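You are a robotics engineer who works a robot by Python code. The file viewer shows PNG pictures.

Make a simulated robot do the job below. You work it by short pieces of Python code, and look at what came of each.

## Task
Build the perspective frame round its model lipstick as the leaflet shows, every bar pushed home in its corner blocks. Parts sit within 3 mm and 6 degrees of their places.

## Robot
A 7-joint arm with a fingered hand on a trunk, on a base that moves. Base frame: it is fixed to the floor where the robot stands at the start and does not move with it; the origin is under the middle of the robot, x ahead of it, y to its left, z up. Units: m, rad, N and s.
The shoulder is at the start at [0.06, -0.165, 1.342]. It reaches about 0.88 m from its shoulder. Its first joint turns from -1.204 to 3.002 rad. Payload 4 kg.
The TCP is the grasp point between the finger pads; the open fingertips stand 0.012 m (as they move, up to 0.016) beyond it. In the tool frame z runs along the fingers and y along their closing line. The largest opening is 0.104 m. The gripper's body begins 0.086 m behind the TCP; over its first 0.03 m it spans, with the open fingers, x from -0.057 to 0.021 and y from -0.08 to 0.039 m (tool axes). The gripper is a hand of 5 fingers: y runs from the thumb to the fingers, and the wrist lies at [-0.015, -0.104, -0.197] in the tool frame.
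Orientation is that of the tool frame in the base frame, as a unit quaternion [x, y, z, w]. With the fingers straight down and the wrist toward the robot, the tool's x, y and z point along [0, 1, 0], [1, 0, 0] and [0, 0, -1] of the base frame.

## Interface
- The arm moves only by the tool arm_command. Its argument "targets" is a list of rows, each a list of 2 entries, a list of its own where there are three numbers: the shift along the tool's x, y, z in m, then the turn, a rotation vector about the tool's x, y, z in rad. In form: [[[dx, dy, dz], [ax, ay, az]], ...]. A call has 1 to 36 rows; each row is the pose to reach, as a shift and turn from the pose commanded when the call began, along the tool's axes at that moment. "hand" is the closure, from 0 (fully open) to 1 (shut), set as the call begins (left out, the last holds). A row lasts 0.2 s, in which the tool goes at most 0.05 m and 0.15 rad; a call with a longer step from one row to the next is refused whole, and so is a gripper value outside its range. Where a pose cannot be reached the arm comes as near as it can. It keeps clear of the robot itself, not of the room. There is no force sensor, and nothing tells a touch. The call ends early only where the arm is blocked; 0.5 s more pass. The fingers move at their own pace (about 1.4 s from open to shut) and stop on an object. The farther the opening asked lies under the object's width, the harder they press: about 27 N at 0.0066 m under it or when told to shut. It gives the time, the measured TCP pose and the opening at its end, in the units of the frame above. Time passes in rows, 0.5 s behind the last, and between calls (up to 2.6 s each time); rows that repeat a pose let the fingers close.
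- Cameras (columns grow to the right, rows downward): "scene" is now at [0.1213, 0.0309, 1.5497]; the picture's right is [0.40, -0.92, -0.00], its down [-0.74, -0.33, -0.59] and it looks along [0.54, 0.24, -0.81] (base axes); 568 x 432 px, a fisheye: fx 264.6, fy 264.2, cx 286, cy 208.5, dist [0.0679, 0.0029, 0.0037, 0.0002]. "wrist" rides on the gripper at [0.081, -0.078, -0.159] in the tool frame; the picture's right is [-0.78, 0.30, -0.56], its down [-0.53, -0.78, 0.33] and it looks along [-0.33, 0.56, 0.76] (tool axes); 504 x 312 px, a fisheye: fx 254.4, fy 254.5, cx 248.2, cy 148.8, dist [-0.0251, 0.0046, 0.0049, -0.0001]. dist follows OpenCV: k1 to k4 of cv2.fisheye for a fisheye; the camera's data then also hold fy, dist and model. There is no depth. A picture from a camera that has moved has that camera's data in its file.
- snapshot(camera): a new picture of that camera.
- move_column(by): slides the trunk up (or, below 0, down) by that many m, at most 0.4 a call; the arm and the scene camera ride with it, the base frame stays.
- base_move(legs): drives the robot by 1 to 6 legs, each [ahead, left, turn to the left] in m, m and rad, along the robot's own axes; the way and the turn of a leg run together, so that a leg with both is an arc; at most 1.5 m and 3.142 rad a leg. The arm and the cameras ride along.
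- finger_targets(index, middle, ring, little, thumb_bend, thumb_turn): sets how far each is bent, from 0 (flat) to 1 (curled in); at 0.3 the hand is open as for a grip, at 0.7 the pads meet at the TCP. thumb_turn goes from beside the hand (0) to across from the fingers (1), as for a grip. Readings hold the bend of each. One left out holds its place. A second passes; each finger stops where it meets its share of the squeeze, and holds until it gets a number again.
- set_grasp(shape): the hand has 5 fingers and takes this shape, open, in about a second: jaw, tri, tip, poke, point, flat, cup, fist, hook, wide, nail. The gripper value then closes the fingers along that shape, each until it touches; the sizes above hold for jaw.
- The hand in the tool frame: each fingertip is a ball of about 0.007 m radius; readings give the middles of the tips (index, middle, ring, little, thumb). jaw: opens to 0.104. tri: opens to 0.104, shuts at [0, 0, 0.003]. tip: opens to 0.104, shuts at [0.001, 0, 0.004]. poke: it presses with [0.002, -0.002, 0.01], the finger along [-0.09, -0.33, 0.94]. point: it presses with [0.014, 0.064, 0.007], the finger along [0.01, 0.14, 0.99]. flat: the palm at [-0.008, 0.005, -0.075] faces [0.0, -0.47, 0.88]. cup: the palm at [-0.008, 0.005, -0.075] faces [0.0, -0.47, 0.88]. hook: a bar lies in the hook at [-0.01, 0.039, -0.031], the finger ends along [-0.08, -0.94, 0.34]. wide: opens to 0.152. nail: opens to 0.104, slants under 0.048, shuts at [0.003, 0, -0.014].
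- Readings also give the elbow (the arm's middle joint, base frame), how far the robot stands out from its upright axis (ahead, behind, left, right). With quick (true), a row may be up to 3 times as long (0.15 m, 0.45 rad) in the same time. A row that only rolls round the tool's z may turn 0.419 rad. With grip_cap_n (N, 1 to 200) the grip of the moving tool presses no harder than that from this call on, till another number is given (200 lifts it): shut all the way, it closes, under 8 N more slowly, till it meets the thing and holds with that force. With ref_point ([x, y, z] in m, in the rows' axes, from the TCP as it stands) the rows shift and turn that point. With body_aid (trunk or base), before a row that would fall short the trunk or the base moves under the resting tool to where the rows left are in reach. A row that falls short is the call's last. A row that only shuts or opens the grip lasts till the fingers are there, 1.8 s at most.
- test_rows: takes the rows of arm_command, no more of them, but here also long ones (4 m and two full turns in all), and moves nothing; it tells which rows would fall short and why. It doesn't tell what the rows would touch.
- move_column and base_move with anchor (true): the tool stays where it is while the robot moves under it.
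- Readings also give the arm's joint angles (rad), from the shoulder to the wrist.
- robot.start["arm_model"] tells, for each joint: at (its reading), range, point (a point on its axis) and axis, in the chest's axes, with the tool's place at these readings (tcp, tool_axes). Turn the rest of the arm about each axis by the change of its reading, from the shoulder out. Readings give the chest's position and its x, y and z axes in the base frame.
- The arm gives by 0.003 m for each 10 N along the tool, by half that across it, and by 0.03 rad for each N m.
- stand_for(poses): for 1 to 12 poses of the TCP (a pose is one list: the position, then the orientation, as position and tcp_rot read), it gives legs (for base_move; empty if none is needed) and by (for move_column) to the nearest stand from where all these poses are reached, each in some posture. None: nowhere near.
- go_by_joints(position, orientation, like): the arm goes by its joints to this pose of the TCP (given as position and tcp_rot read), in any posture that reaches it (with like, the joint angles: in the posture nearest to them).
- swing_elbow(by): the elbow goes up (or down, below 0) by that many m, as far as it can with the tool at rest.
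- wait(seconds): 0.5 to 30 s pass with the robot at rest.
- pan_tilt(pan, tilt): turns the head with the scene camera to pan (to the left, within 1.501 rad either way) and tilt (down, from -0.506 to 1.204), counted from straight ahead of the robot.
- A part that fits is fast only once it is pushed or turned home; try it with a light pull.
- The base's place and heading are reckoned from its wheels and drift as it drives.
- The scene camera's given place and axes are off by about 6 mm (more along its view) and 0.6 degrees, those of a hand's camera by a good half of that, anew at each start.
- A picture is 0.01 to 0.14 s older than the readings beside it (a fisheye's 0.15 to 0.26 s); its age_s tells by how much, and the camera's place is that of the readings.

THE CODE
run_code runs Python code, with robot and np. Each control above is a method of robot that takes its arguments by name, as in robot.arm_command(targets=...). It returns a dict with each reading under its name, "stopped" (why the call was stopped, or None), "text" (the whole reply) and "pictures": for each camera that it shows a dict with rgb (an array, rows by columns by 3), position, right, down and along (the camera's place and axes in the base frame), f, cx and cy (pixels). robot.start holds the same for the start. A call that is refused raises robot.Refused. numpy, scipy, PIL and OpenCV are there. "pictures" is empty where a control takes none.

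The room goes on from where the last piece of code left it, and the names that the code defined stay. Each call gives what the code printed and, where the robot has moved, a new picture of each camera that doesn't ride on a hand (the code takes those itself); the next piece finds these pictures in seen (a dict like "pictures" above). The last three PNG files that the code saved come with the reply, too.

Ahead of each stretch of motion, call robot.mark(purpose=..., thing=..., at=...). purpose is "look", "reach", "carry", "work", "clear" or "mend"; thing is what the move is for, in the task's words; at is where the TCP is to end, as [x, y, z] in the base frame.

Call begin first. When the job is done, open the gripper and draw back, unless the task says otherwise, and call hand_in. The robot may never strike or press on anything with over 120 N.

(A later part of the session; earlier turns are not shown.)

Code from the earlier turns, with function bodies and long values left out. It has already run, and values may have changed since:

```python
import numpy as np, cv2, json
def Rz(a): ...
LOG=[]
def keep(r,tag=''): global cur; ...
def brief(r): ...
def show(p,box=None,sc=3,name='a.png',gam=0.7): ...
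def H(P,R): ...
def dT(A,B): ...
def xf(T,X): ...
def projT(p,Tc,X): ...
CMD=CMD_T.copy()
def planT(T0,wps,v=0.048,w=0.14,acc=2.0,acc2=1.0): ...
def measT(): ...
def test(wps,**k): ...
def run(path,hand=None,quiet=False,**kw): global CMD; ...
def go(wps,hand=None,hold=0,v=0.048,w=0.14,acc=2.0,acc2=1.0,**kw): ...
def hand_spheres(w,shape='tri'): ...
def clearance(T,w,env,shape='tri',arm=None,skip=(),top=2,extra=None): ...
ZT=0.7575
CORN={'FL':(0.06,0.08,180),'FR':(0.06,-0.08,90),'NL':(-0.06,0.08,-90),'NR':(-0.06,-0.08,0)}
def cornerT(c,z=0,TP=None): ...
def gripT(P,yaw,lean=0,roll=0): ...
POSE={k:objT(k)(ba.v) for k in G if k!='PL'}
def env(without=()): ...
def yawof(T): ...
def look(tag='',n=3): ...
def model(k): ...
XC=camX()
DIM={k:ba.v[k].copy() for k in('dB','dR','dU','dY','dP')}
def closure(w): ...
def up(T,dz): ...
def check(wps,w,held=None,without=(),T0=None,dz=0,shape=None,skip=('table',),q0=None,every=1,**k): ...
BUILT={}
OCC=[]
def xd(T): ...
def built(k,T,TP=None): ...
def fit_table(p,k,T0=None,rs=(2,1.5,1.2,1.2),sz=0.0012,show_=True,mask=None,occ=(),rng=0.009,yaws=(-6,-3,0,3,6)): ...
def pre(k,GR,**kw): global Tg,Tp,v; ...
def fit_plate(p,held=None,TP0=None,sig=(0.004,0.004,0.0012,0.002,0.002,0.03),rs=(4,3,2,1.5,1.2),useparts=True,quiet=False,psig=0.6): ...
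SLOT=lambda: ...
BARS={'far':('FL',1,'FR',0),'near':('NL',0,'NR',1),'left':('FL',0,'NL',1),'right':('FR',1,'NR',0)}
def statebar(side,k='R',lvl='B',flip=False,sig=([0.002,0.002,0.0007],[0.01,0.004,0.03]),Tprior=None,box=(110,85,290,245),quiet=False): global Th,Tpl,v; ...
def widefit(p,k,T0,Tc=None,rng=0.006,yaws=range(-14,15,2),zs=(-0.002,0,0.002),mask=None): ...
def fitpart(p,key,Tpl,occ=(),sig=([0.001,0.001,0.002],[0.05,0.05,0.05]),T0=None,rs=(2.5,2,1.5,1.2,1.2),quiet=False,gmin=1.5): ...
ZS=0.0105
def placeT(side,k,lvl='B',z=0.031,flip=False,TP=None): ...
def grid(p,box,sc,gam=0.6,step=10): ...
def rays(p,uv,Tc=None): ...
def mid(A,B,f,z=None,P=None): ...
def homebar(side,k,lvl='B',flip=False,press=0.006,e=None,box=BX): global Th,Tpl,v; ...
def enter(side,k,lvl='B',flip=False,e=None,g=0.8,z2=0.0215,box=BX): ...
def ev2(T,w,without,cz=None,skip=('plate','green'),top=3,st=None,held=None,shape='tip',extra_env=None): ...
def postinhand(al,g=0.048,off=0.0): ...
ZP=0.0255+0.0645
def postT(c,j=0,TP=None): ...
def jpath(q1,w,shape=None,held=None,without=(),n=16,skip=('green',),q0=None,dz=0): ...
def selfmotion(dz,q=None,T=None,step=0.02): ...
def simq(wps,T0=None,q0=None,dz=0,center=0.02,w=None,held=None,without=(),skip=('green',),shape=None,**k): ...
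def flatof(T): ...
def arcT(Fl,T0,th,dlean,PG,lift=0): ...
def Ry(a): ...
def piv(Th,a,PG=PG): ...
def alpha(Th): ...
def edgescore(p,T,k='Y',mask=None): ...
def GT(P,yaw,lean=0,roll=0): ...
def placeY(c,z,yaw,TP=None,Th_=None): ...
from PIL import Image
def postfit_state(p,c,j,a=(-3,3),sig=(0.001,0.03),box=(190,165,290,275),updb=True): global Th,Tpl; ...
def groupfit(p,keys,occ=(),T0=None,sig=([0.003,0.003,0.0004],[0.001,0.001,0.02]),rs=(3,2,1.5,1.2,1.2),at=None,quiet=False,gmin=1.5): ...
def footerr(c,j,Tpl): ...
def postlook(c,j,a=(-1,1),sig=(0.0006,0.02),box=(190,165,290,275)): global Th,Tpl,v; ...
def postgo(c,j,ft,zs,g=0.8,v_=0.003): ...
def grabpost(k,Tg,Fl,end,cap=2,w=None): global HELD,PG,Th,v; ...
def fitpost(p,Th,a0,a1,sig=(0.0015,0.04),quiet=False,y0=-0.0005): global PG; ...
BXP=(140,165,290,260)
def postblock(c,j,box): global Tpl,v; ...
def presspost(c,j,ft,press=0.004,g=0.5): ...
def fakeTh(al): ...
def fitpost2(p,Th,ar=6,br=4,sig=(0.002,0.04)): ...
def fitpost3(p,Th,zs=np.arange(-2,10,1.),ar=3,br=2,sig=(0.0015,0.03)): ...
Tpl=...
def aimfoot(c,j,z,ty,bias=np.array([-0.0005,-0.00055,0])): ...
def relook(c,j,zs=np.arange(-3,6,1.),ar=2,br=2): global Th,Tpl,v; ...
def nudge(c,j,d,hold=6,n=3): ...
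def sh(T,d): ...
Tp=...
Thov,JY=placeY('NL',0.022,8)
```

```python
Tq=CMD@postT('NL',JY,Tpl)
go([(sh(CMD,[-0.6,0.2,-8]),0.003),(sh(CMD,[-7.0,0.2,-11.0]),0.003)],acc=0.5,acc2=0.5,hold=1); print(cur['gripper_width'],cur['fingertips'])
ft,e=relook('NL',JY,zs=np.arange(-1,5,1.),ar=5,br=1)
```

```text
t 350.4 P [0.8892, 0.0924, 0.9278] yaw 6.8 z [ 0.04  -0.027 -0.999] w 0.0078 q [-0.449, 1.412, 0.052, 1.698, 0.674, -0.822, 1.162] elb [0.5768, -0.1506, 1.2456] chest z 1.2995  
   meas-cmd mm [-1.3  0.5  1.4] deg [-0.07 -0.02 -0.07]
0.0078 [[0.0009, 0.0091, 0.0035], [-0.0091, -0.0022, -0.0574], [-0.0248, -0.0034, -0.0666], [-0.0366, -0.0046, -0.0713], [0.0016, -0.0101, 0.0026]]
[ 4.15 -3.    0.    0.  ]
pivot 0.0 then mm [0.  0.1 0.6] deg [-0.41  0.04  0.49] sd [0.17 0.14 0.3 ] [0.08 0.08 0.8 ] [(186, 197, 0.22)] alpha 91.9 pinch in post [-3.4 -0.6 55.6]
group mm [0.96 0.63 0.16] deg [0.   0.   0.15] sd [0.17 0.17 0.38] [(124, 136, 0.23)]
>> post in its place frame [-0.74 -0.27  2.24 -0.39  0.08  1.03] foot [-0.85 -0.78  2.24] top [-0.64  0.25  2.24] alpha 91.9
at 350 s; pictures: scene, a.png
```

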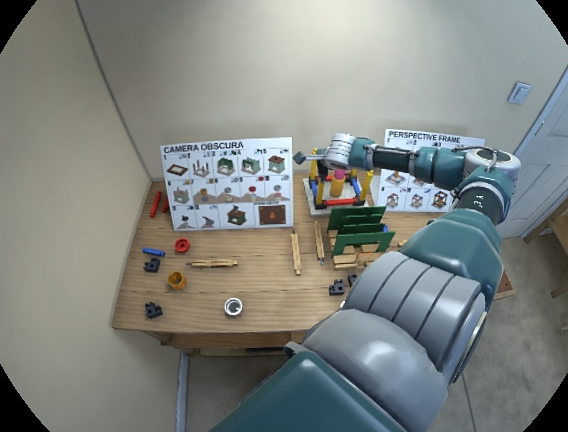

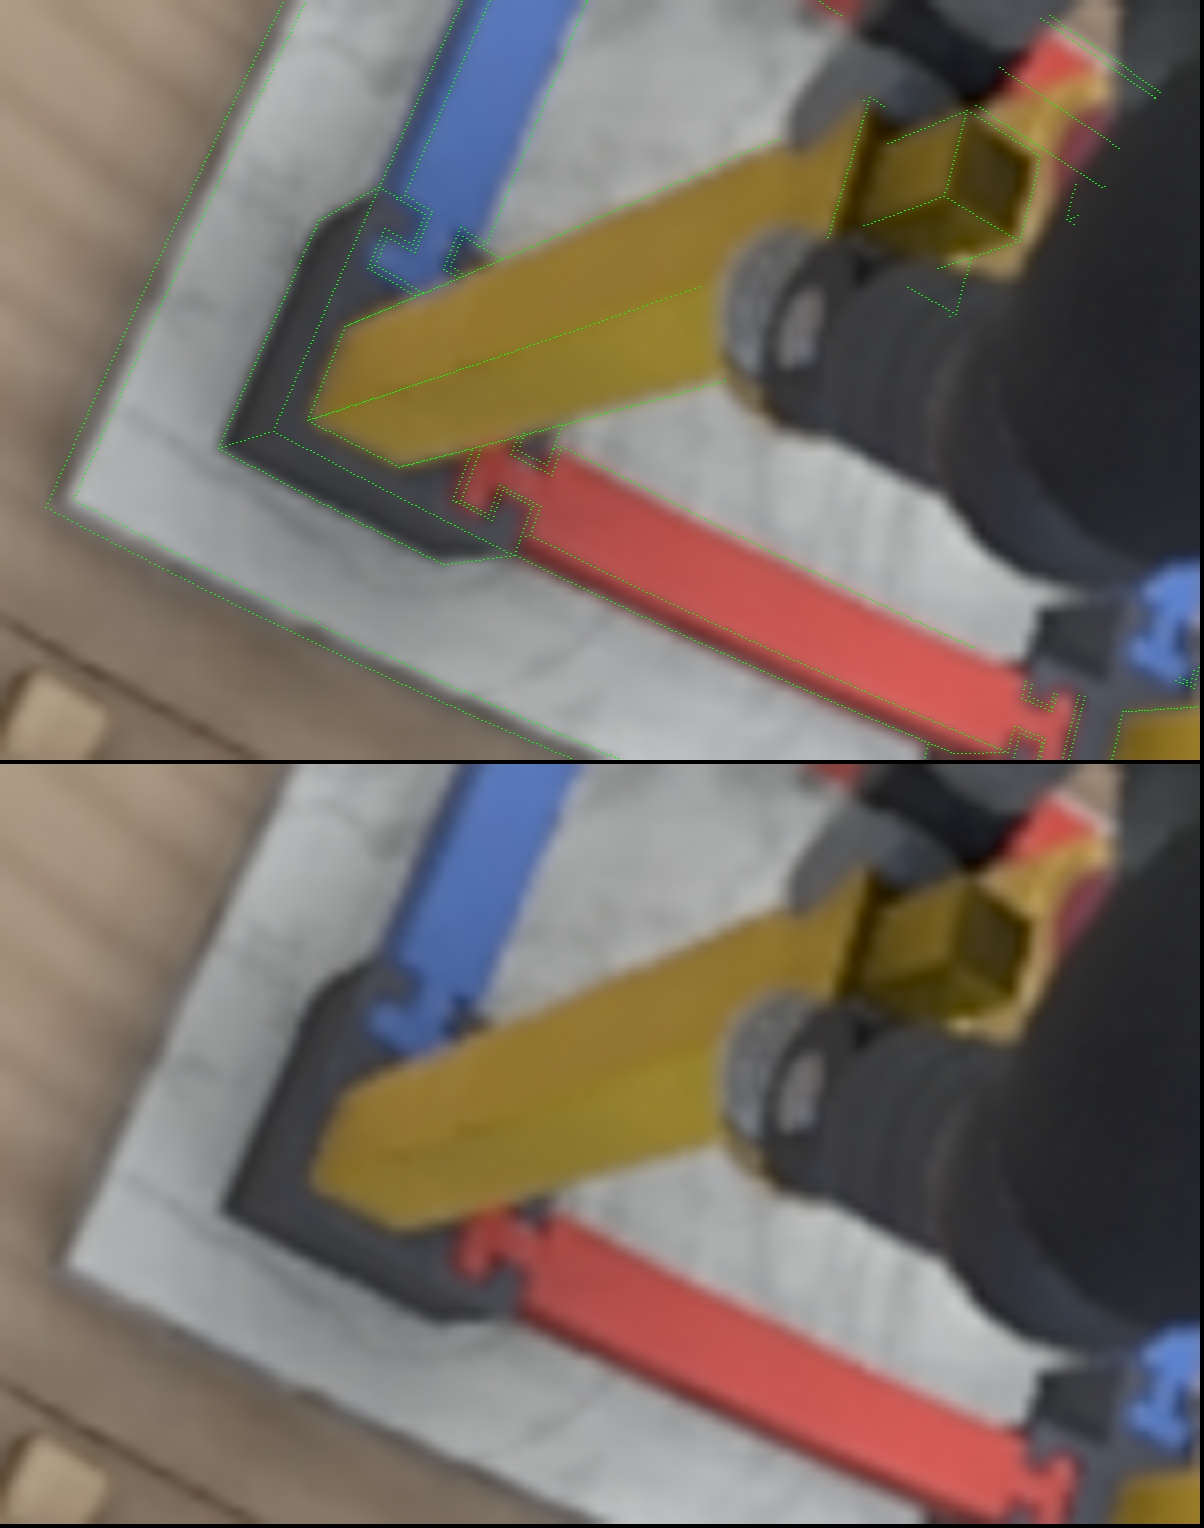

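```python
built('YNL',BUILT['BNL']@H([0,0,ZP],Rz(90*JY)))
ZTOP=ZP+0.0645
GRB={'thumb@x':gripT([0.009,0,0.0195],180),'thumb@y':gripT([0,0.009,0.0195],-90),'fing@x':gripT([0.009,0,0.0195],0),'fing@y':gripT([0,0.009,0.0195],90),'diag':gripT([0.0035,0.0035,0.0195],-135)}
def wrap(a): return (a+180)%360-180
print('--- place')
for c in ['FL','FR','NL','NR']:
    for g,G in GRB.items():
        T=cornerT(c,ZTOP)@G
        if abs(yawof(T))>125: continue
        s=ev2(T,0.05,['Y'+c],skip=('plate','green','table'),top=2,shape='tri'); print(c,g,s)
print('--- pick')
for k in ['B1','B2','B6','B7']:
    for g,G in GRB.items():
        T=POSE[k]@G
        if abs(yawof(T))>135: continue
        s=ev2(T,0.052 if g!='diag' else 0.046,[k]+(['B7'] if k=='B6' else []),skip=('plate','green','table'),top=2,shape='tri'); print(k,g,s)
```

```text
--- place
FL thumb@x ('yaw 7 err 0/0 marg 1.02', [0.3, 1.1, -0.2, 1.2, 0.8, -1.0, 0.5], [(33, 'back', 'finger'), (54, 'YNLb', 'tip')])
FL thumb@y ('yaw 97 err 40/4 marg 0.28', [1.2, 0.7, 1.5, 0.4, 2.6, 1.7, 1.1], [(10, 'back', 'wrist'), (48, 'pink', 'tip')])
FL fing@y ('yaw -82 err 0/0 marg 0.33', [1.1, 0.5, 0.8, 0.4, -1.2, -1.5, 1.6], [(-19, 'back', 'camera'), (36, 'CO', 'wrist')])
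FL diag ('yaw 52 err 0/0 marg 0.74', [0.6, 1.1, -0.2, 0.8, 1.4, -1.1, -0.8], [(28, 'back', 'curled'), (39, 'pink', 'tip')])
FR thumb@x ('yaw -82 err 5/0 marg 0.17', [1.1, 0.9, -0.4, 0.2, 0.0, -1.4, 1.6], [(-26, 'back', 'camera'), (22, 'PF', 'finger')])
FR thumb@y ('yaw 7 err 0/0 marg 0.86', [0.1, 1.2, -0.0, 0.9, 1.2, -0.8, 0.0], [(21, 'PF', 'palm'), (26, 'back', 'finger')])
FR fing@x ('yaw 97 err 85/4 marg 0.07', [1.0, 1.1, -0.0, 0.1, 1.0, -1.7, -2.1], [(3, 'back', 'wrist'), (26, 'PF', 'thumb')])
FR diag ('yaw -37 err 0/0 marg 0.89', [0.6, 1.3, -0.8, 0.9, 0.8, -1.0, 1.2], [(17, 'PF', 'curled'), (28, 'back', 'finger')])
NL thumb@x ('yaw 97 err 0/0 marg 0.53', [0.2, 1.1, 0.0, 1.0, 1.7, -1.5, -1.5], [(48, 'pink', 'tip'), (54, 'CO', 'finger')])
NL fing@x ('yaw -82 err 0/0 marg 0.43', [0.9, 0.0, 1.1, 1.3, -1.3, -1.5, 1.1], [(42, 'pink', 'tip'), (61, 'CO', 'tip')])
NL fing@y ('yaw 7 err 0/0 marg 0.84', [-0.2, 1.0, 0.3, 1.7, 0.7, -1.1, 0.6], [(45, 'pink', 'curled'), (54, 'YFLb', 'finger')])
NR thumb@y ('yaw -82 err 0/0 marg 0.64', [0.9, 0.3, 1.2, 1.3, -1.2, -1.4, 0.9], [(48, 'pink', 'tip'), (65, 'PF', 'tip')])
NR fing@x ('yaw 7 err 0/0 marg 0.84', [-0.3, 0.9, 0.8, 1.4, 0.8, -1.1, 0.0], [(51, 'pink', 'tip'), (53, 'PF', 'curled')])
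NR fing@y ('yaw 97 err 0/0 marg 0.33', [0.6, 1.2, -0.5, 0.4, 2.0, -1.6, -2.0], [(42, 'pink', 'tip'), (70, 'YFRb', 'curled')])
--- pick
B1 thumb@y ('yaw -85 err 101/3 marg 0.02', [1.1, -0.4, -0.1, 0.1, -0.3, -1.7, 2.7], [(-44, 'left', 'wrist'), (23, 'orange', 'finger')])
B1 fing@x ('yaw 4 err 0/0 marg 0.31', [0.8, -0.1, -1.1, 0.7, 0.0, -1.2, 1.6], [(-4, 'U1a', 'tip'), (16, 'left', 'camera')])
B1 fing@y ('yaw 94 err 0/0 marg 0.53', [0.8, 0.1, -0.9, 0.8, 1.0, -0.7, -0.6], [(18, 'U1a', 'curled'), (31, 'orange', 'thumb')])
B1 diag ('yaw -130 err 105/6 marg 0.02', [1.1, -0.2, -1.4, 0.1, 1.4, -1.7, -2.9], [(-18, 'left', 'wrist'), (16, 'U1a', 'tip')])
B2 thumb@x ('yaw 115 err 0/0 marg 0.63', [0.6, 0.2, -1.0, 1.3, 1.0, -0.9, -0.6], [(47, 'orange', 'tip'), (88, 'B1a', 'curled')])
B2 fing@x ('yaw -64 err 80/6 marg 0.02', [0.9, -0.4, -1.0, 0.2, 0.3, -1.7, 2.7], [(6, 'left', 'wrist'), (37, 'orange', 'finger')])
B2 fing@y ('yaw 25 err 0/0 marg 0.43', [0.6, 0.0, -1.2, 1.3, -0.1, -1.4, 1.5], [(36, 'orange', 'curled'), (70, 'left', 'camera')])
B6 thumb@y ('yaw -87 err 0/0 marg 0.20', [-0.3, -0.1, 0.4, 2.0, -0.6, -1.8, 1.8], [(5, 'lensB', 'curled'), (47, 'rack', 'finger')])
B6 fing@x ('yaw 2 err 0/0 marg 0.40', [-0.2, 1.4, -1.2, 2.1, -0.4, -1.1, 2.5], [(-2, 'lensB', 'tip'), (0, 'rack', 'finger')])
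B6 fing@y ('yaw 92 err 0/0 marg 0.68', [-0.0, 1.6, -1.3, 1.8, 0.8, 0.3, -0.1], [(16, 'rack', 'curled'), (27, 'lensB', 'tip')])
B6 diag ('yaw -132 err 0/0 marg 0.36', [0.4, 1.3, -1.3, 1.8, 1.3, -1.4, -2.6], [(-4, 'lensB', 'tip'), (28, 'pan3', 'camera')])
B7 thumb@x ('yaw 101 err 0/0 marg 0.87', [-0.0, 1.6, -1.4, 1.6, 0.4, 0.5, 0.2], [(-4, 'B6a', 'tip'), (-2, 'B6b', 'tip')])
B7 fing@x ('yaw -78 err 0/0 marg 0.32', [-0.5, 0.1, 0.5, 2.0, -0.4, -1.7, 1.7], [(-2, 'B6a', 'tip'), (-2, 'B6b', 'tip')])
B7 fing@y ('yaw 11 err 0/0 marg 0.43', [-0.4, 1.5, -1.1, 2.0, -0.6, -1.0, 2.6], [(-10, 'rack', 'tip'), (18, 'lensB', 'tip')])
at 350 s; pictures: none, as the robot has not moved
```

```python
from PIL import ImageDraw
def planview(items,reg,sc=5000,name='a.png',zmax=0.03):
    x0,x1,y0,y1=reg; im=Image.new('RGB',(int((y1-y0)*sc),int((x1-x0)*sc)),'white'); d=ImageDraw.Draw(im); P=lambda X:(float((y1-X[1])*sc),float((x1-X[0])*sc))
    for k,(T,h) in env().items():
        if k in('table','back','left','green') or 'prop' in k: continue
        if len(h)==2: c=P(T[:3,3]); d.ellipse([c[0]-h[0]*sc,c[1]-h[0]*sc,c[0]+h[0]*sc,c[1]+h[0]*sc],outline='gray'); continue
        X=xf(T,np.array([[a,b,c] for a in(-1,1) for b in(-1,1) for c in(-1,1)])*h); hull=cv2.convexHull(np.array([P(x) for x in X],np.float32))[:,0]; d.polygon([tuple(p) for p in hull],outline='black'); d.text(P(T[:3,3]),k,fill='black')
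    for T,w,shape,col in items:
        S,N=hand_spheres(w,shape); X=xf(T,S[:,:3])
        for x,r in zip(X,S[:,3]):
            if x[2]-r<ZT+zmax:
                rr=r if x[2]<ZT+zmax else np.sqrt(r*r-(x[2]-ZT-zmax)**2); c=P(x); d.ellipse([c[0]-rr*sc,c[1]-rr*sc,c[0]+rr*sc,c[1]+rr*sc],outline=col)
    if name: im.save(name)
    return np.array(im)
planview([(POSE['B7']@GRB['thumb@x'],0.048,'tri','red')],(0.48,0.70,-0.10,0.12),zmax=0.0255)
print(POSE['B6'][:3,3],POSE['B7'][:3,3])
```

```text
[0.5812024  0.04069476 0.75765509] [ 0.59805727 -0.00686796  0.75765509]
at 350 s; pictures: a.png
```

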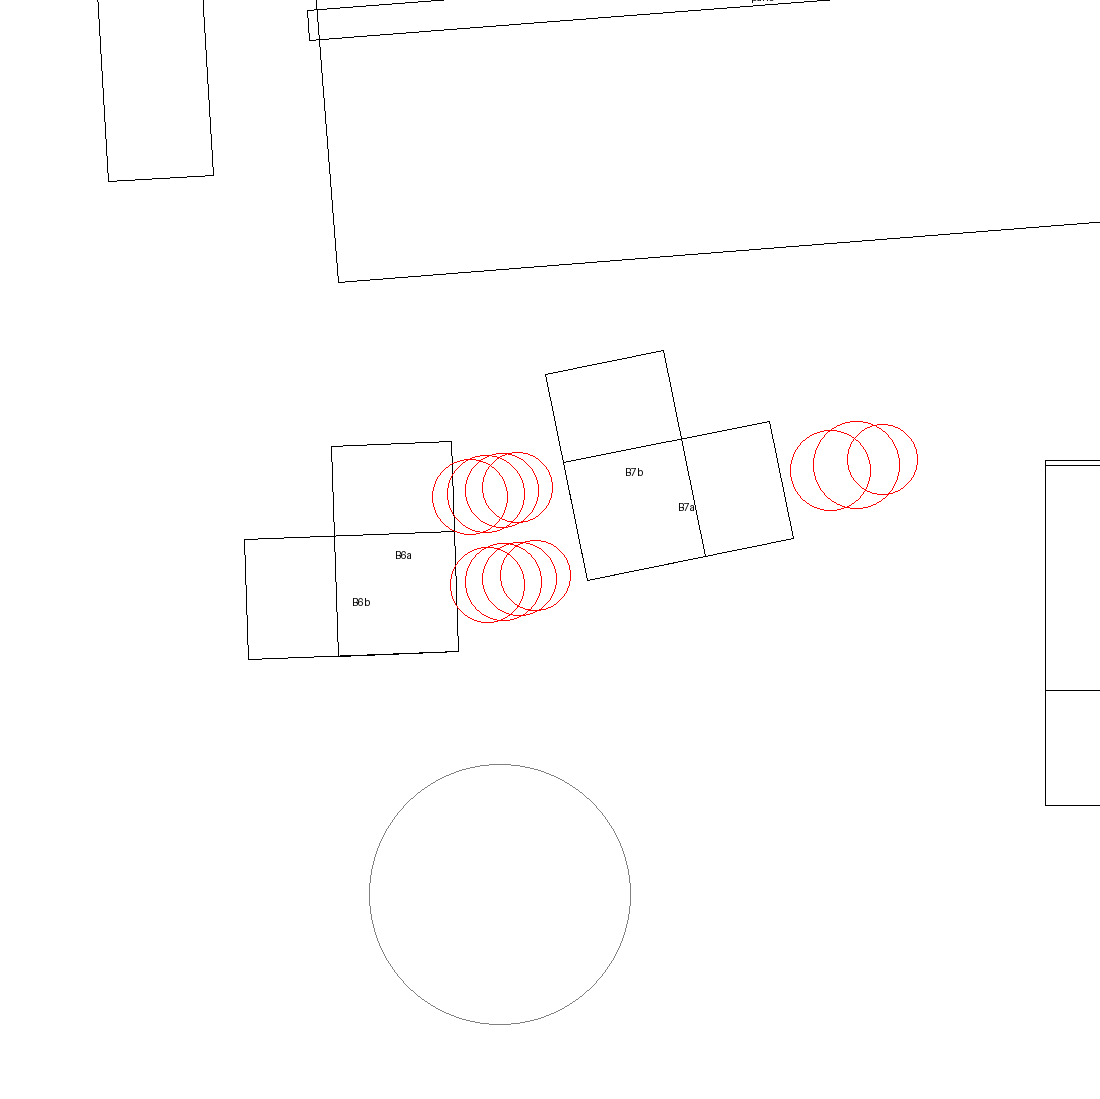

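```python
cand=[l for l in LOG if l['cam']=='wrist' and l['tag'].startswith('pink free')]
pb=cand[0]['p']; print(pb['rd']['fingertips'],pb['rd']['gripper_width'])
im=grid(pb,(215,105,320,260),8); Image.fromarray(np.array(im)).save('a.png')
def onplanex(p,uv,x):
    C=XC[:3,3]; d=rays(p,np.array(uv,float),XC); d=d[1] if isinstance(d,tuple) else d
    return C+d*((x-C[0])/d[:,0])[:,None]
S,N=hand_spheres(0.054,'tri'); 
print(np.c_[S[:12],projT(pb,XC,S[:12,:3])].round(3))
```

```text
[[0.009, 0.0344, 0.0045], [-0.0079, 0.0342, 0.0043], [-0.0252, -0.0077, -0.0548], [-0.0362, -0.0094, -0.0619], [-0.0003, -0.0356, 0.003]] 0.054
[[ 9.00000e-03  3.40000e-02  4.00000e-03  7.00000e-03  2.47727e+02
   1.51323e+02]
 [ 9.00000e-03  3.70000e-02 -0.00000e+00  7.00000e-03  2.51693e+02
   1.46841e+02]
 [ 9.00000e-03  4.00000e-02 -5.00000e-03  8.00000e-03  2.55721e+02
   1.42288e+02]
 [ 9.00000e-03  4.30000e-02 -9.00000e-03  8.00000e-03  2.59807e+02
   1.37669e+02]
 [ 9.00000e-03  4.30000e-02 -9.00000e-03  8.00000e-03  2.59807e+02
   1.37669e+02]
 [ 9.00000e-03  4.90000e-02 -1.90000e-02  8.00000e-03  2.68696e+02
   1.26952e+02]
 [ 1.00000e-02  5.50000e-02 -2.80000e-02  9.00000e-03  2.77821e+02
   1.15943e+02]
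 [ 1.00000e-02  5.50000e-02 -2.80000e-02  9.00000e-03  2.77821e+02
   1.15943e+02]
 [ 1.00000e-02  4.90000e-02 -3.80000e-02  1.00000e-02  2.83141e+02
   1.16516e+02]
 [ 1.10000e-02  4.20000e-02 -4.70000e-02  1.00000e-02  2.89076e+02
   1.17169e+02]
 [ 1.10000e-02  3.60000e-02 -5.60000e-02  1.10000e-02  2.95731e+02
   1.17918e+02]
 [ 1.20000e-02  2.90000e-02 -6.50000e-02  1.20000e-02  3.03233e+02
   1.18784e+02]]
at 350 s; pictures: a.png
```

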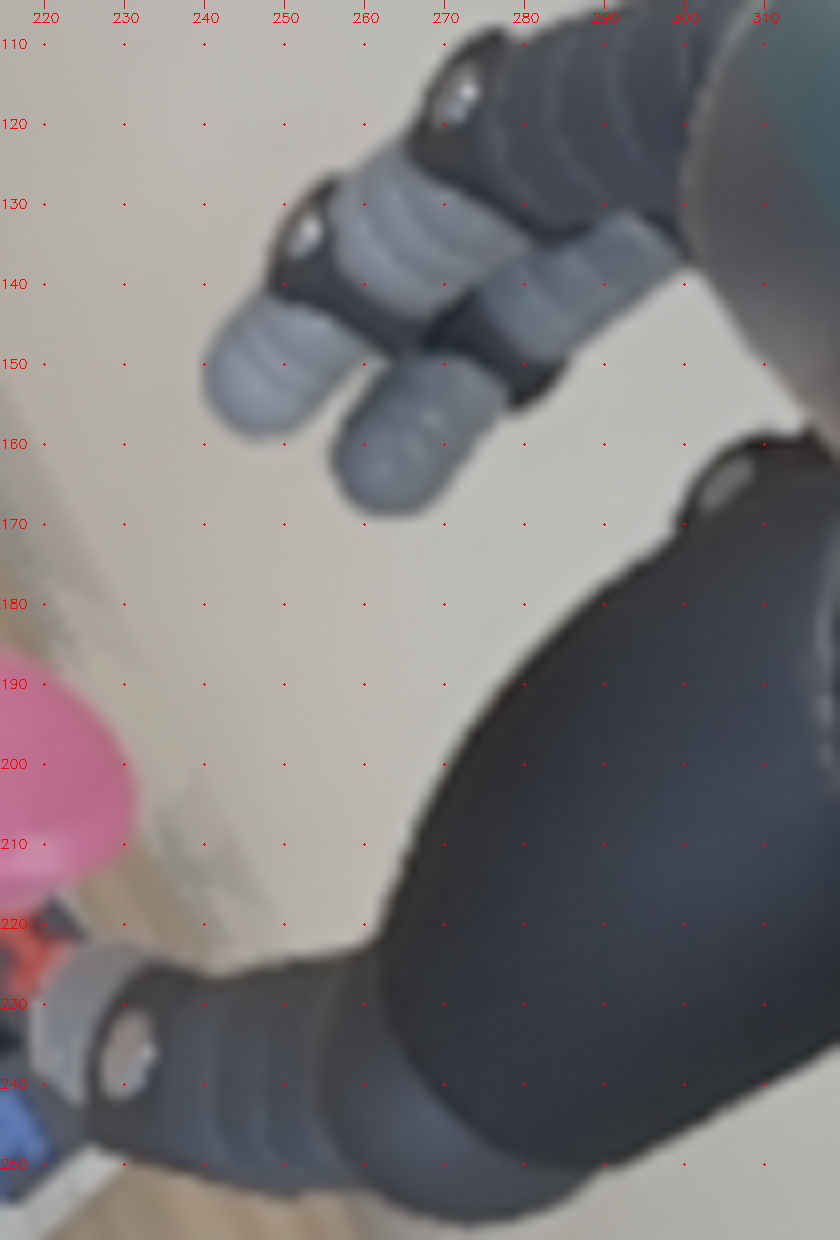

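```python
HELD=None; T0=CMD.copy(); A=up(T0,0.007); Bq=up(T0,0.058); Bq[:3,3]+=[-0.002,0,0]; Cq=mid(Bq,GT([0,0,0],101),0.12,P=[0.855,0.10,0.985])
check([(Bq,0.025),Cq],0.04,T0=A,skip=('table','green'),v=0.03)
if test([A,Bq,Cq]):
    robot.mark(purpose='clear',thing='let go of the fourth yellow post',at=Cq[:3,3].tolist())
    path=[up(T0,0.003),A]+planT(A,[(Bq,0.025),Cq],v=0.03)
    run(path+[path[-1]],hand=closure(0.04),grip_cap_n=200)
    v=look('posts',n=8); vPosts=v; show(v,name='b.png',sc=3)
    Tpl=fit_plate(v,None)
    for c in ['FL','FR','NL','NR']:
        try: fitpart(v,'Y'+c,Tpl,[(Tpl@T,B_) for T,B_ in OCC],sig=([0.001,0.001,0.003],[0.003,0.003,0.05]))
        except Exception as e: print(c,'not seen',e)
```

```text
0:9 YNLa/tip | 1:13 YNLa/tip | 2:21 YNLb/tip | 3:30 YNLb/tip | 4:33 YNLb/tip | 5:35 YNLb/tip | 6:35 YNLb/tip | joint margin 0.54 [-0.58  1.13  0.54  1.88  0.79 -1.05  0.63]
6 rows: ok
t 352.6 P [0.8531, 0.0997, 0.9832] yaw 18.3 z [ 0.039 -0.021 -0.999] w 0.0406 q [-0.733, 1.227, 0.588, 1.888, 0.808, -0.962, 0.737] elb [0.5325, -0.1803, 1.213] chest z 1.2994  
   meas-cmd mm [-1.9 -0.3 -1.8] deg [-0.06 -0.07  0.06]
plate moved mm [-1.4  1.3  0.3] deg [0.16 0.12 0.34] sd [0.14 0.12 0.26] tex 16 0.25 [(174, 176, 0.11), (94, 98, 0.32), None, (97, 108, 0.36), (48, 51, 0.27), (62, 72, 0.61), (103, 106, 0.13), (82, 82, 0.11), None, (129, 139, 0.29), None, (140, 155, 0.18), (163, 172, 0.27)]
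YFL vs BUILT [ 0.31  0.15  0.48  0.02 -0.04 -0.98] sd [0.24 0.72 0.69] [0.15 0.11 0.91] [(135, 148, 0.16)]
YFR vs BUILT [ 0. -0.  0.  0.  0.  0.] sd [1. 1. 3.] [0.17 0.17 2.86] [None]
YNL vs BUILT [-0.02  0.26  0.84 -0.03  0.03 -1.19] sd [0.31 0.5  0.87] [0.13 0.1  1.05] [(166, 174, 0.2)]
YNR vs BUILT [ 0.09  0.1   0.37  0.02 -0.02  0.26] sd [0.66 0.36 0.65] [0.11 0.14 1.25] [(163, 169, 0.17)]
at 353 s; pictures: scene, b.png
```

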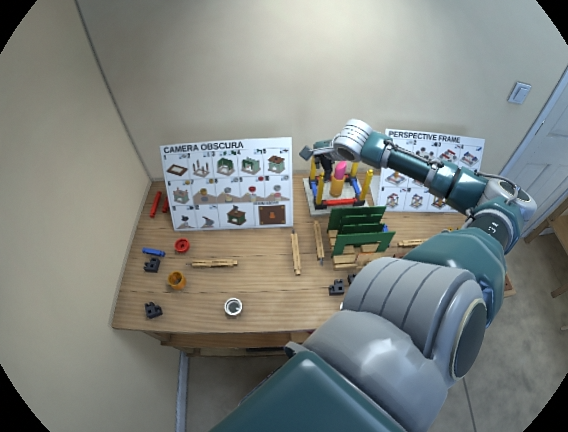

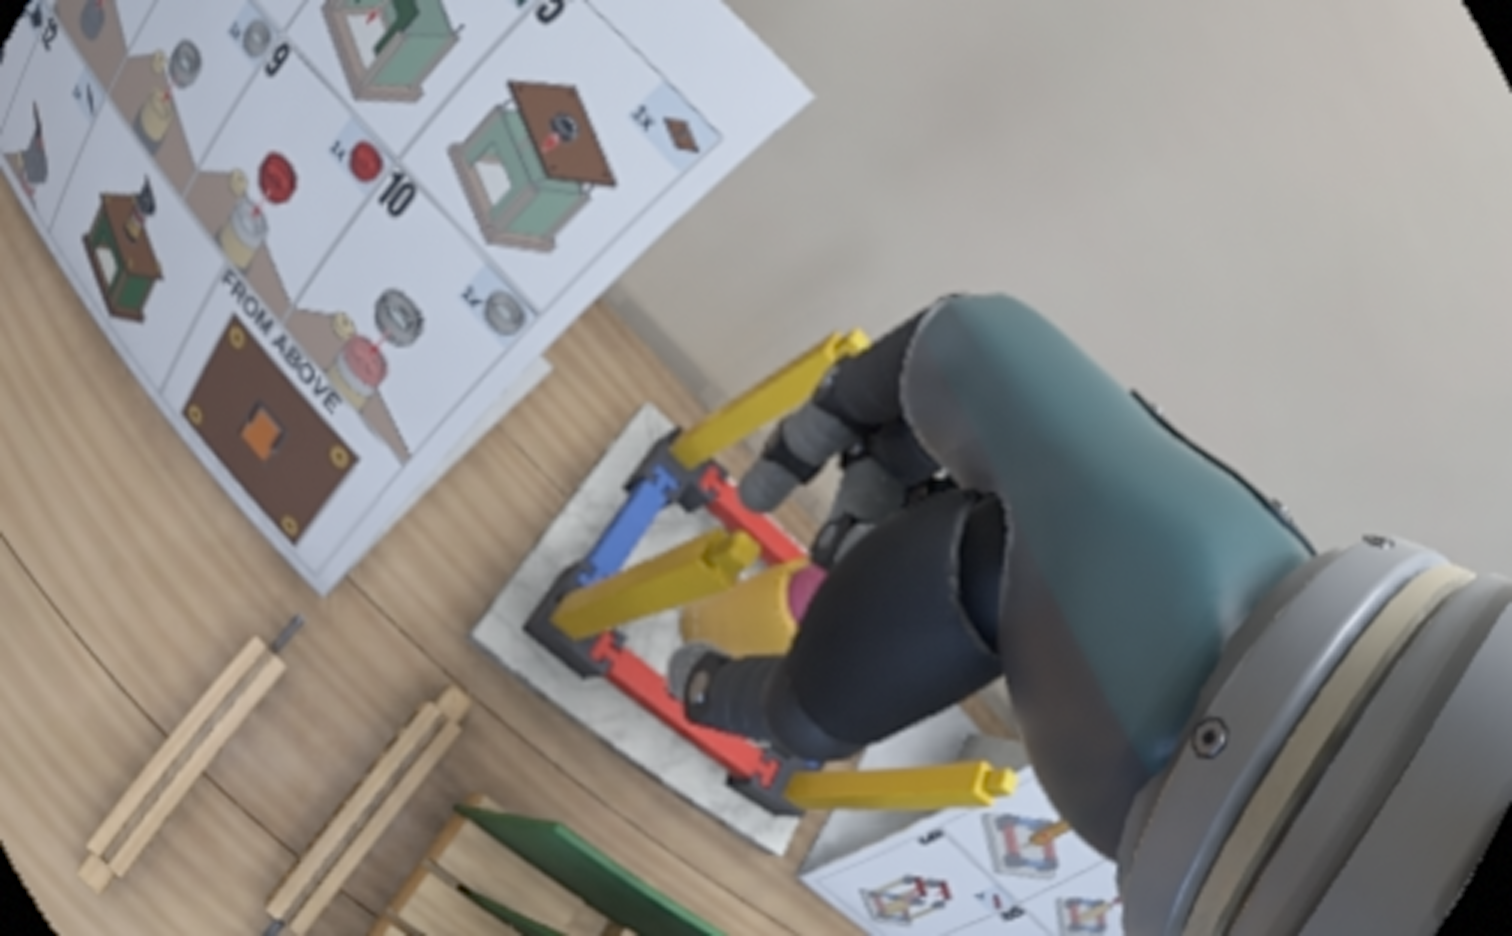

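```python
GR=gripT([0.009+0.001,0,0.0215],180); Tpick=POSE['B7']@GR; Tpre=up(Tpick,0.04)
robot.mark(purpose='reach',thing='first top corner block',at=Tpick[:3,3].tolist())
keep(robot.set_grasp(shape='tri'))
def search(gen,score=None,n=80,w=0.05,held=None,without=(),T0=None,q0=None,cmin=20,top=3,seed=0,tail=2,dz=0):
    rng=np.random.default_rng(seed); out=[]
    for i in range(n):
        wp=gen(rng); Q,E,M,_=simq(wp,T0=T0,q0=q0,center=0,dz=dz); st=np.abs(np.diff(Q,axis=0)).max()
        out.append([min(M.min(),0.5)-E.max()*20-0.6*st-0.012*len(Q)+(0 if score is None else score(Q)),wp,Q,M.min(),st])
    out.sort(key=lambda r:-r[0]); good=[]
    for r in out[:25]:
        C=simq(r[1],T0=T0,q0=q0,center=0,w=w,held=held,without=without,skip=('green','table'),dz=dz)[3]
        if C[tail:-tail].min()>=cmin:
            good.append(r[1]); print('score %.2f rows %d marg %.2f step %.2f clear %s q %s'%(r[0],len(r[2]),r[3],r[4],C.tolist(),r[2][-1].round(2)),[((x[0] if isinstance(x,tuple) else x)[:3,3].round(3).tolist(),int(yawof(x[0] if isinstance(x,tuple) else x))) for x in r[1]])
            if len(good)>=top: break
    return good
def gen(rng):
    return [mid(CMD,Tpre,rng.uniform(0.3,0.7),P=[rng.uniform(0.70,0.76),rng.uniform(0.03,0.12),rng.uniform(0.94,0.97)]),
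            mid(CMD,Tpre,rng.uniform(0.8,1),P=[rng.uniform(0.60,0.63),rng.uniform(-0.02,0.04),rng.uniform(0.87,0.92)]),Tpre]
G=search(gen,without=['B7'],w=0.06)
```

```text
score -0.30 rows 16 marg 0.03 step 0.23 clear [33, 31, 30, 36, 47, 62, 58, 54, 45, 34, 32, 30, 28, 37, 24, 20] q [-1.06  0.73  0.63  1.76  1.77 -1.07 -1.67] [([0.749, 0.065, 0.954], 71), ([0.62, 0.03, 0.908], 98), ([0.6, -0.017, 0.819], 101)]
score -0.32 rows 15 marg 0.02 step 0.21 clear [33, 32, 35, 46, 63, 69, 65, 57, 39, 29, 23, 27, 39, 25, 20] q [-1.08  0.75  0.62  1.76  1.79 -1.04 -1.68] [([0.728, 0.098, 0.955], 72), ([0.61, 0.033, 0.883], 96), ([0.6, -0.017, 0.819], 101)]
score -0.32 rows 15 marg 0.02 step 0.23 clear [33, 31, 33, 43, 59, 66, 62, 57, 46, 31, 34, 25, 37, 23, 20] q [-1.05  0.71  0.64  1.76  1.75 -1.09 -1.67] [([0.725, 0.065, 0.958], 74), ([0.62, -0.015, 0.899], 95), ([0.6, -0.017, 0.819], 101)]
at 354 s; pictures: scene
```

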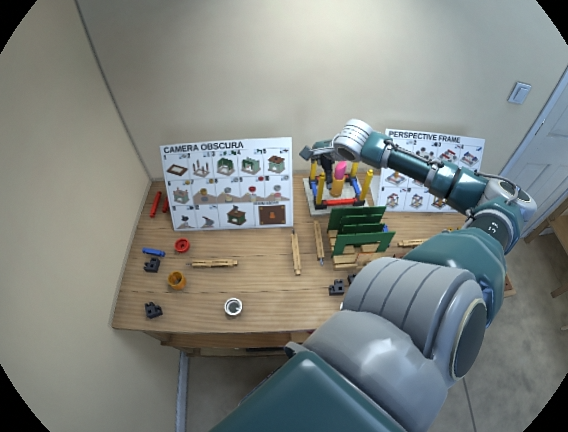

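```python
wp=G[1]; Tplace=cornerT('FL',ZTOP)@GR
back=[Tpick,up(Tpick,0.06),mid(Tpick,Tplace,0.15,P=[0.615,0.04,0.92]),mid(Tpick,Tplace,0.6,P=[0.76,0.11,0.975]),mid(Tpick,Tplace,0.95,P=[0.93,0.105,0.985]),up(Tplace,0.025),up(Tplace,-0.003)]
test(wp+[Tpick]); test(wp+back)
Q,E,M,_=simq(wp+back,center=0); print(Q[::3].round(2))
for q,e_ in selfmotion(-0.25,Q[14])[::12][:8]: print(q.round(2),e_.round(3))
```

```text
16 rows: ok
31 rows: ok
[[-0.74  1.21  0.61  1.89  0.83 -0.96  0.71]
 [-0.89  1.11  0.74  1.94  1.06 -0.85  0.24]
 [-1.02  1.05  0.82  1.97  1.43 -0.81 -0.37]
 [-1.1   0.91  0.8   1.99  1.68 -0.92 -0.99]
 [-1.1   0.76  0.65  1.84  1.77 -1.02 -1.57]
 [-1.13  0.74  0.7   1.86  1.78 -1.03 -1.55]
 [-1.12  0.76  0.86  2.1   1.59 -0.97 -0.89]
 [-1.    0.94  0.83  2.08  1.28 -0.88 -0.2 ]
 [-0.78  1.17  0.66  1.89  1.02 -0.9   0.39]
 [-0.76  1.82  0.15  1.46  1.2  -0.5   1.02]
 [-1.12  1.99  0.28  1.21  1.46 -0.34  0.98]]
[-1.06  0.74  0.61  1.76  1.78 -1.04 -1.67] [ 0.376 -0.223  1.167]
[-0.96  0.64  0.66  1.76  1.66 -1.18 -1.65] [ 0.353 -0.208  1.134]
[-0.86  0.53  0.72  1.76  1.55 -1.32 -1.64] [ 0.335 -0.186  1.101]
[-0.76  0.43  0.79  1.76  1.44 -1.46 -1.65] [ 0.323 -0.16   1.069]
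[-0.65  0.34  0.87  1.76  1.33 -1.6  -1.68] [ 0.316 -0.129  1.041]
[-0.54  0.26  0.96  1.76  1.22 -1.74 -1.72] [ 0.315 -0.094  1.015]
[-0.43  0.2   1.05  1.76  1.1  -1.86 -1.78] [ 0.32  -0.059  0.995]
[-0.32  0.14  1.14  1.76  0.98 -1.97 -1.85] [ 0.329 -0.024  0.979]
at 356 s; pictures: scene
```

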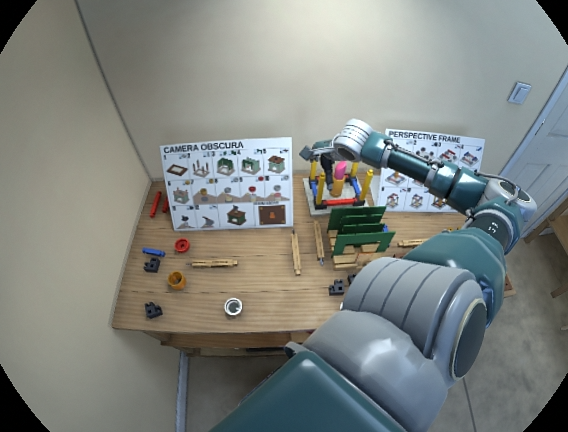

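```python
for d in (-0.06,-0.12,-0.16):
    q=selfmotion(d)[-1][0]; Q,E,M,_=simq(wp+back,center=0,q0=q); print(d,q.round(2),Q[14].round(2),Q[-1].round(2),M.min().round(2),E.max().round(3))
```

```text
-0.06 [-0.48  1.05  0.51  1.89  0.75 -1.11  0.56] [-0.99  0.66  0.64  1.76  1.69 -1.14 -1.65] [ 0.34  1.15 -0.26  1.21  0.85 -0.95  0.54] 0.06 0.0
-0.12 [-0.28  0.86  0.53  1.89  0.67 -1.27  0.37] [-0.89  0.56  0.7   1.76  1.58 -1.28 -1.64] [ 0.3   1.01 -0.02  1.21  0.71 -1.05  0.41] 0.2 0.0
-0.16 [-0.16  0.71  0.58  1.89  0.59 -1.37  0.22] [-0.8   0.48  0.76  1.76  1.49 -1.4  -1.65] [ 0.32  0.87  0.18  1.21  0.56 -1.14  0.28] 0.32 0.0
at 356 s; pictures: none, as the robot has not moved
```

```python
r=keep(robot.swing_elbow(by=-0.13)); brief(r); print(dT(measT(),CMD).round(1))
if test(wp+[Tpick]):
    go(wp,hand=closure(0.049),hold=1); print(cur['fingertips'])
    Tg=pre('B7',GR); T6=fit_table(v,'B6',show_=False); POSE['B6']=v['T']@T6; POSE['B7']=v['T']@Tp
```

```text
t 358.9 P [0.8534, 0.1009, 0.9834] yaw 18.3 z [ 0.038 -0.02  -0.999] w 0.0956 q [-0.286, 0.862, 0.532, 1.888, 0.674, -1.267, 0.37] elb [0.5, -0.1252, 1.0888] chest z 1.2995  
[-1.6  0.9 -1.6  0.   0.   0.1]
16 rows: ok
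t 363.0 P [0.5987, -0.0167, 0.8187] yaw 101.2 z [ 0.003 -0.006 -1.   ] w 0.0478 q [-0.878, 0.559, 0.719, 1.763, 1.566, -1.306, -1.641] elb [0.3323, -0.1905, 1.1098] chest z 1.2998  
   meas-cmd mm [-1.3 -0.  -0.5] deg [-0.33 -0.15 -0.15]
[[0.0072, 0.0319, 0.004], [-0.0083, 0.0307, 0.0043], [-0.0246, -0.0074, -0.0549], [-0.036, -0.0079, -0.0618], [0.0002, -0.0319, 0.0033]]
B7 moved [ 1.3  1.  -0.1 -0.   0.   0.1] sd [0.2  0.24 0.47] [(216, 223, 0.14)]
to go [  2.3   0.8 -39.1   0.2   0.2   0.2]
B6 moved [ 1.2  1.7 -0.8  0.   0.   0. ] sd [0.15 0.43 0.57] [(140, 142, 0.11)]
at 363 s; pictures: scene, a.png, b.png
```

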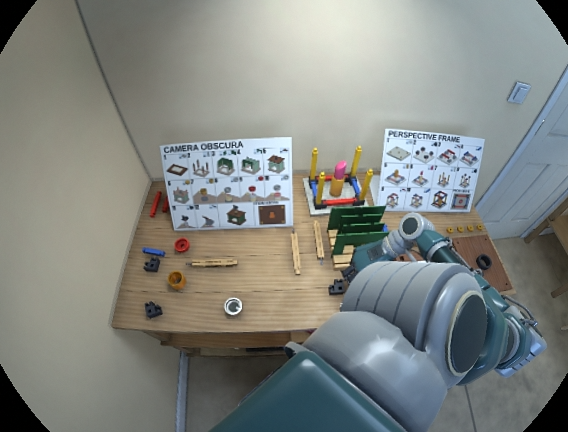

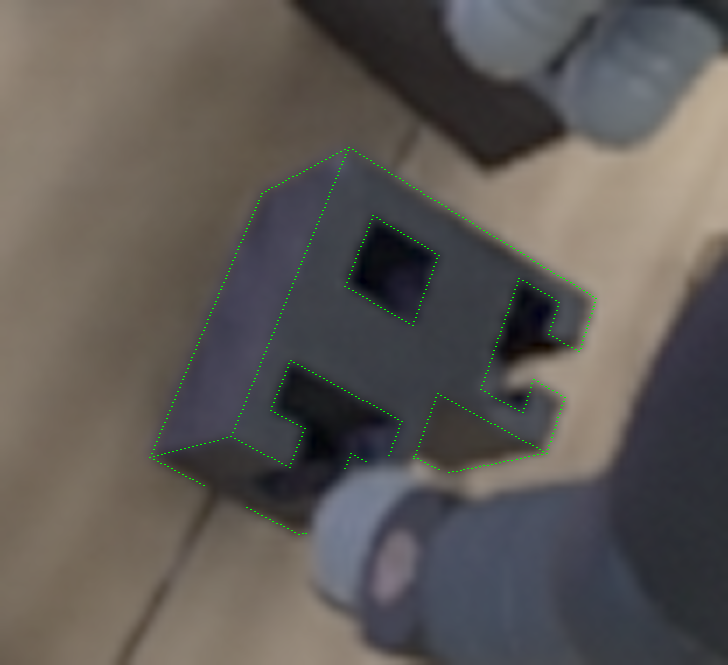

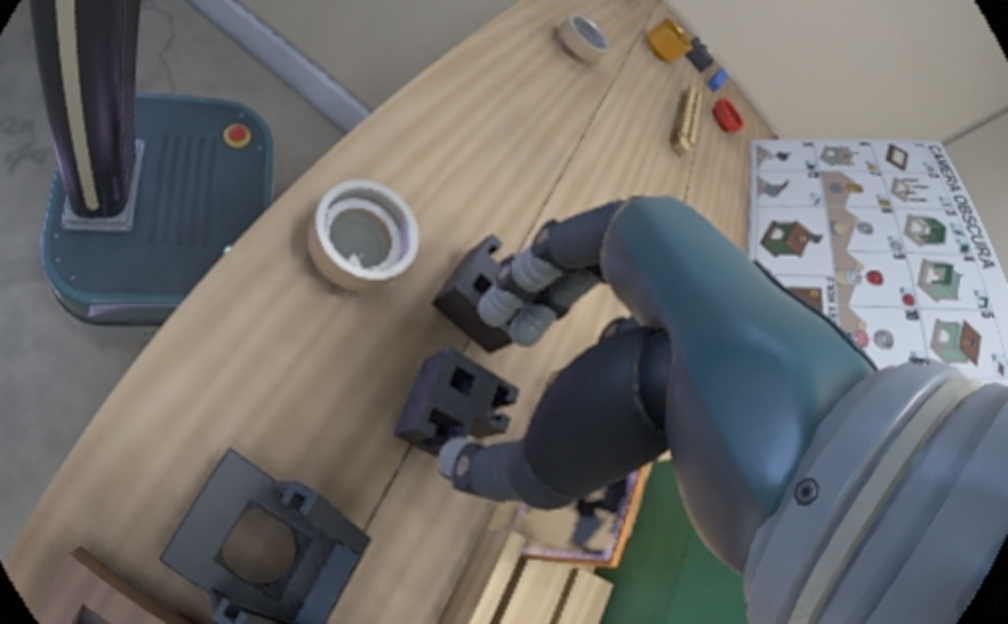

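```python
import inspect
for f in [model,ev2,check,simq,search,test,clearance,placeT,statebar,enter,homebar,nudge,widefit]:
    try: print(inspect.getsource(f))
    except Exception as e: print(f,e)
print(CORN,BARS,DIM,ZP,ZS,ZTOP,GRB,SLOT())
for k,T in BUILT.items(): print(k,xd(T))
```

```text
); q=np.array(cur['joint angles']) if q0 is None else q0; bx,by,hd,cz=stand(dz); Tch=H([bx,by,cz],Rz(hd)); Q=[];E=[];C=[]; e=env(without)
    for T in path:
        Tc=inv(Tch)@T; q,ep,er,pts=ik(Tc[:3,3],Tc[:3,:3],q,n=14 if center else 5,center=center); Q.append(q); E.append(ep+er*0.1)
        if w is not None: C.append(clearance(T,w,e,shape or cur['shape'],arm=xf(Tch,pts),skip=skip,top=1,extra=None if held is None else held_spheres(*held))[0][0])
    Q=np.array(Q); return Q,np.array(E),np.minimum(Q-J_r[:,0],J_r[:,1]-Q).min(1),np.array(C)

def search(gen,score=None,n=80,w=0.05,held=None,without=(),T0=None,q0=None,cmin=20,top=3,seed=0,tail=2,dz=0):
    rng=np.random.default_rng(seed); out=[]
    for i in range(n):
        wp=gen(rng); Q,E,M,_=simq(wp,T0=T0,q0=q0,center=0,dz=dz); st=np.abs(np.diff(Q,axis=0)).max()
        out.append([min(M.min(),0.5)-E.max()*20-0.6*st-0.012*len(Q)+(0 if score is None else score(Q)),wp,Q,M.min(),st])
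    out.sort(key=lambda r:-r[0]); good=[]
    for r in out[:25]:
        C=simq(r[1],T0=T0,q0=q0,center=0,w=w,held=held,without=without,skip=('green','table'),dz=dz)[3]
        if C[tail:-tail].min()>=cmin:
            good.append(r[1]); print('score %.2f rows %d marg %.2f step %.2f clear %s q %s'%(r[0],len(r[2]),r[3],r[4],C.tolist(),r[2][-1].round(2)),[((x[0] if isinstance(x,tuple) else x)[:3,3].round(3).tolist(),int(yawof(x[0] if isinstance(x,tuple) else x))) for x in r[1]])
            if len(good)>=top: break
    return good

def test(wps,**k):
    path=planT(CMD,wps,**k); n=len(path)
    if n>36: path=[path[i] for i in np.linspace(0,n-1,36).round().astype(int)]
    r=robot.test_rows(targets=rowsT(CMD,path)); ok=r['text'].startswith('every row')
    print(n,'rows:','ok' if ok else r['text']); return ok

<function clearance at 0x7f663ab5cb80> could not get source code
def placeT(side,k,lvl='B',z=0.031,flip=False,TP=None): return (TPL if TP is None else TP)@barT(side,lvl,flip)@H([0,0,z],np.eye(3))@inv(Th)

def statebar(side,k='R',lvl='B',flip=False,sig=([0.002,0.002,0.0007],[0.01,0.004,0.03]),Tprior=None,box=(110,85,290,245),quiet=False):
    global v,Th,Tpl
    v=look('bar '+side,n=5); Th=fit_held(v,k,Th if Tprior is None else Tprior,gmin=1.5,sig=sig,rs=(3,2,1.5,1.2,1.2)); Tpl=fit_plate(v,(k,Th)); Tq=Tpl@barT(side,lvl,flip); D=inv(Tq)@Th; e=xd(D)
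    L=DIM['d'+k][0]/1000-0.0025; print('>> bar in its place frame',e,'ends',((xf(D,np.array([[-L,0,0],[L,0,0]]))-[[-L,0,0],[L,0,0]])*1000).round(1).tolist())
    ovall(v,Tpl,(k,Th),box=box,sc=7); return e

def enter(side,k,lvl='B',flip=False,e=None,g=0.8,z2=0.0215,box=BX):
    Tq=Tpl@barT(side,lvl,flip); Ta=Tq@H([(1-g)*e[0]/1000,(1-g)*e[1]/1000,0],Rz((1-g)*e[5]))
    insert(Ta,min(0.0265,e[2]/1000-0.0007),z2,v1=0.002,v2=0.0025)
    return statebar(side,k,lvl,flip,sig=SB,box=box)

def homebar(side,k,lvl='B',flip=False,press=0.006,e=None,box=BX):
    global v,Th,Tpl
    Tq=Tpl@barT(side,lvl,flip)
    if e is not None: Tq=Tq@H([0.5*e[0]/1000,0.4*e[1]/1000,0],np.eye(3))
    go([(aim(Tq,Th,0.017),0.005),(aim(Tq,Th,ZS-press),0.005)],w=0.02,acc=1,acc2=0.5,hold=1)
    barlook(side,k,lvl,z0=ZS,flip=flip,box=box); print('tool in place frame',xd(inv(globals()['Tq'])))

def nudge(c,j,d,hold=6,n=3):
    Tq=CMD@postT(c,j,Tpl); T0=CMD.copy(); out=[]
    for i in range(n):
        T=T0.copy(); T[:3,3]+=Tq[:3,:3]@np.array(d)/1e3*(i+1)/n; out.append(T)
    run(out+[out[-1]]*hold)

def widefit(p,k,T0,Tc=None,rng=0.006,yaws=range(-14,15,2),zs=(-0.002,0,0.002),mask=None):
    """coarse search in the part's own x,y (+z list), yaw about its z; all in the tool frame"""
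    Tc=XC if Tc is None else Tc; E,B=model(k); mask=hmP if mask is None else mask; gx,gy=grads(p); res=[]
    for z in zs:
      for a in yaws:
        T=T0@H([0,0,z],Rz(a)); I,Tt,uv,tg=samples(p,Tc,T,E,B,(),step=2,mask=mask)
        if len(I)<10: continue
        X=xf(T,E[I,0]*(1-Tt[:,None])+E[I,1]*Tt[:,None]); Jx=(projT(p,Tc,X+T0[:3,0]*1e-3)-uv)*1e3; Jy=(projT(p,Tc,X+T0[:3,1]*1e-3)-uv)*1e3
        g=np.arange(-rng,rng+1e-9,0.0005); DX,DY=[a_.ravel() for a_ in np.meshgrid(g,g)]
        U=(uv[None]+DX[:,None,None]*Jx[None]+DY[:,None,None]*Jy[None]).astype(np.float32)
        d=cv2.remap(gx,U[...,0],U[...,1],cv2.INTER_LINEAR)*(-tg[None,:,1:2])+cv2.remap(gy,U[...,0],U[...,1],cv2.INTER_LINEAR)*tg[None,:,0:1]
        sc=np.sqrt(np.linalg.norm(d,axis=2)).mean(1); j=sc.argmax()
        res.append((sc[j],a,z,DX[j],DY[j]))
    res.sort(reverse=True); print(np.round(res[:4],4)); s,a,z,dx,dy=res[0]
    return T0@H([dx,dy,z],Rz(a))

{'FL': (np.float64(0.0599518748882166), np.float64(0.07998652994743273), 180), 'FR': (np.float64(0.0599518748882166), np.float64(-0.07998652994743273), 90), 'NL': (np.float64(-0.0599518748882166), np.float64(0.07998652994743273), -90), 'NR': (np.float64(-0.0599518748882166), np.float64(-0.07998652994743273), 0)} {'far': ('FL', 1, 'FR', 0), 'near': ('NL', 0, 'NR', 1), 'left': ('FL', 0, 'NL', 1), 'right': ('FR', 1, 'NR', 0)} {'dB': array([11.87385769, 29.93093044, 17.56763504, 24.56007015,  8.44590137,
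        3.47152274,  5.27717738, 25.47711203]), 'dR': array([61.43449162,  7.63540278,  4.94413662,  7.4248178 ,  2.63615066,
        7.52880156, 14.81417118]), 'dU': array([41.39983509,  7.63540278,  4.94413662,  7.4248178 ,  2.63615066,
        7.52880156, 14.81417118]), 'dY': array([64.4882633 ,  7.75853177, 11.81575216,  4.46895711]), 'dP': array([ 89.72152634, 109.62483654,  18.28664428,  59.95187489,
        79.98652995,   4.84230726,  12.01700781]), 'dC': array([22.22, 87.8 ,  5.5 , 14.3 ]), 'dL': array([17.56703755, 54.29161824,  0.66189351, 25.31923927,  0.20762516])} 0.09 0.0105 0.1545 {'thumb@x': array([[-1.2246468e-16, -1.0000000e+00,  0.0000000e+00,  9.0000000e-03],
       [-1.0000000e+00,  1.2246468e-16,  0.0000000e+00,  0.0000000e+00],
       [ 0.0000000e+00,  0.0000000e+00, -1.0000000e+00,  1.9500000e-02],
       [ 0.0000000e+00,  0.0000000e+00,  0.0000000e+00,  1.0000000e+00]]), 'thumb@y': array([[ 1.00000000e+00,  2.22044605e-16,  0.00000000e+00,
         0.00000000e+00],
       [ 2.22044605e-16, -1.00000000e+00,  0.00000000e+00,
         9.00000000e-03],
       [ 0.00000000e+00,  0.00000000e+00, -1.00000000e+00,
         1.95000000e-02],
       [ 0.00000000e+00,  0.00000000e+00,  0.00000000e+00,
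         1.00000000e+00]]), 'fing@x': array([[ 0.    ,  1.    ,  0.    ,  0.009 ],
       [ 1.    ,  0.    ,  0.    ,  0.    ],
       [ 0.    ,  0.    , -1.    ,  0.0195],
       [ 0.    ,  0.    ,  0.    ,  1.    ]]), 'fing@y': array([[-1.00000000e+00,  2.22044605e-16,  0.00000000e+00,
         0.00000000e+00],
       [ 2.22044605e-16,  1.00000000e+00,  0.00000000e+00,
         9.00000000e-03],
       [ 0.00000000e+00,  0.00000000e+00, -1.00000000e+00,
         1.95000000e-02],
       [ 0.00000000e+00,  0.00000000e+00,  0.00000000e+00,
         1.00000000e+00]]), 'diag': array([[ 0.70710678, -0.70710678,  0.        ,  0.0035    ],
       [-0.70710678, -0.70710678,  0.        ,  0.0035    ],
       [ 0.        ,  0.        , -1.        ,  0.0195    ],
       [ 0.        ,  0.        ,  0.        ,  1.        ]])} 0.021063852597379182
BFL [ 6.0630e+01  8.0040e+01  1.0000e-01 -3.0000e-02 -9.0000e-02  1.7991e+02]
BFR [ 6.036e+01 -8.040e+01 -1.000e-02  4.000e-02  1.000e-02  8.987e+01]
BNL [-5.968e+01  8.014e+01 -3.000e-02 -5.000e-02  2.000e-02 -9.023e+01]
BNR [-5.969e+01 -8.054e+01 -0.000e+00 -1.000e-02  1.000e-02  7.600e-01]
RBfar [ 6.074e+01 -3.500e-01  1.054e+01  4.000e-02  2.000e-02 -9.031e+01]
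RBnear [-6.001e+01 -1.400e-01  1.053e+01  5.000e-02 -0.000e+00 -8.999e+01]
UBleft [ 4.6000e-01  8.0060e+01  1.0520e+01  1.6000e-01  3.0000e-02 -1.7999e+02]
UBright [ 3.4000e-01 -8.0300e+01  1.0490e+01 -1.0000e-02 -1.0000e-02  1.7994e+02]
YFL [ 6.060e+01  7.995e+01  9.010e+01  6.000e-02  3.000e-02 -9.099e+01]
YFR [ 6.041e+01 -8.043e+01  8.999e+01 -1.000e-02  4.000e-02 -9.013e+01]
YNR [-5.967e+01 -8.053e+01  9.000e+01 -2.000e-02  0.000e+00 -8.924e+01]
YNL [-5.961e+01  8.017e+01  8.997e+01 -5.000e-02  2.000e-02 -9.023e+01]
at 363 s; pictures: none, as the robot has not moved
```

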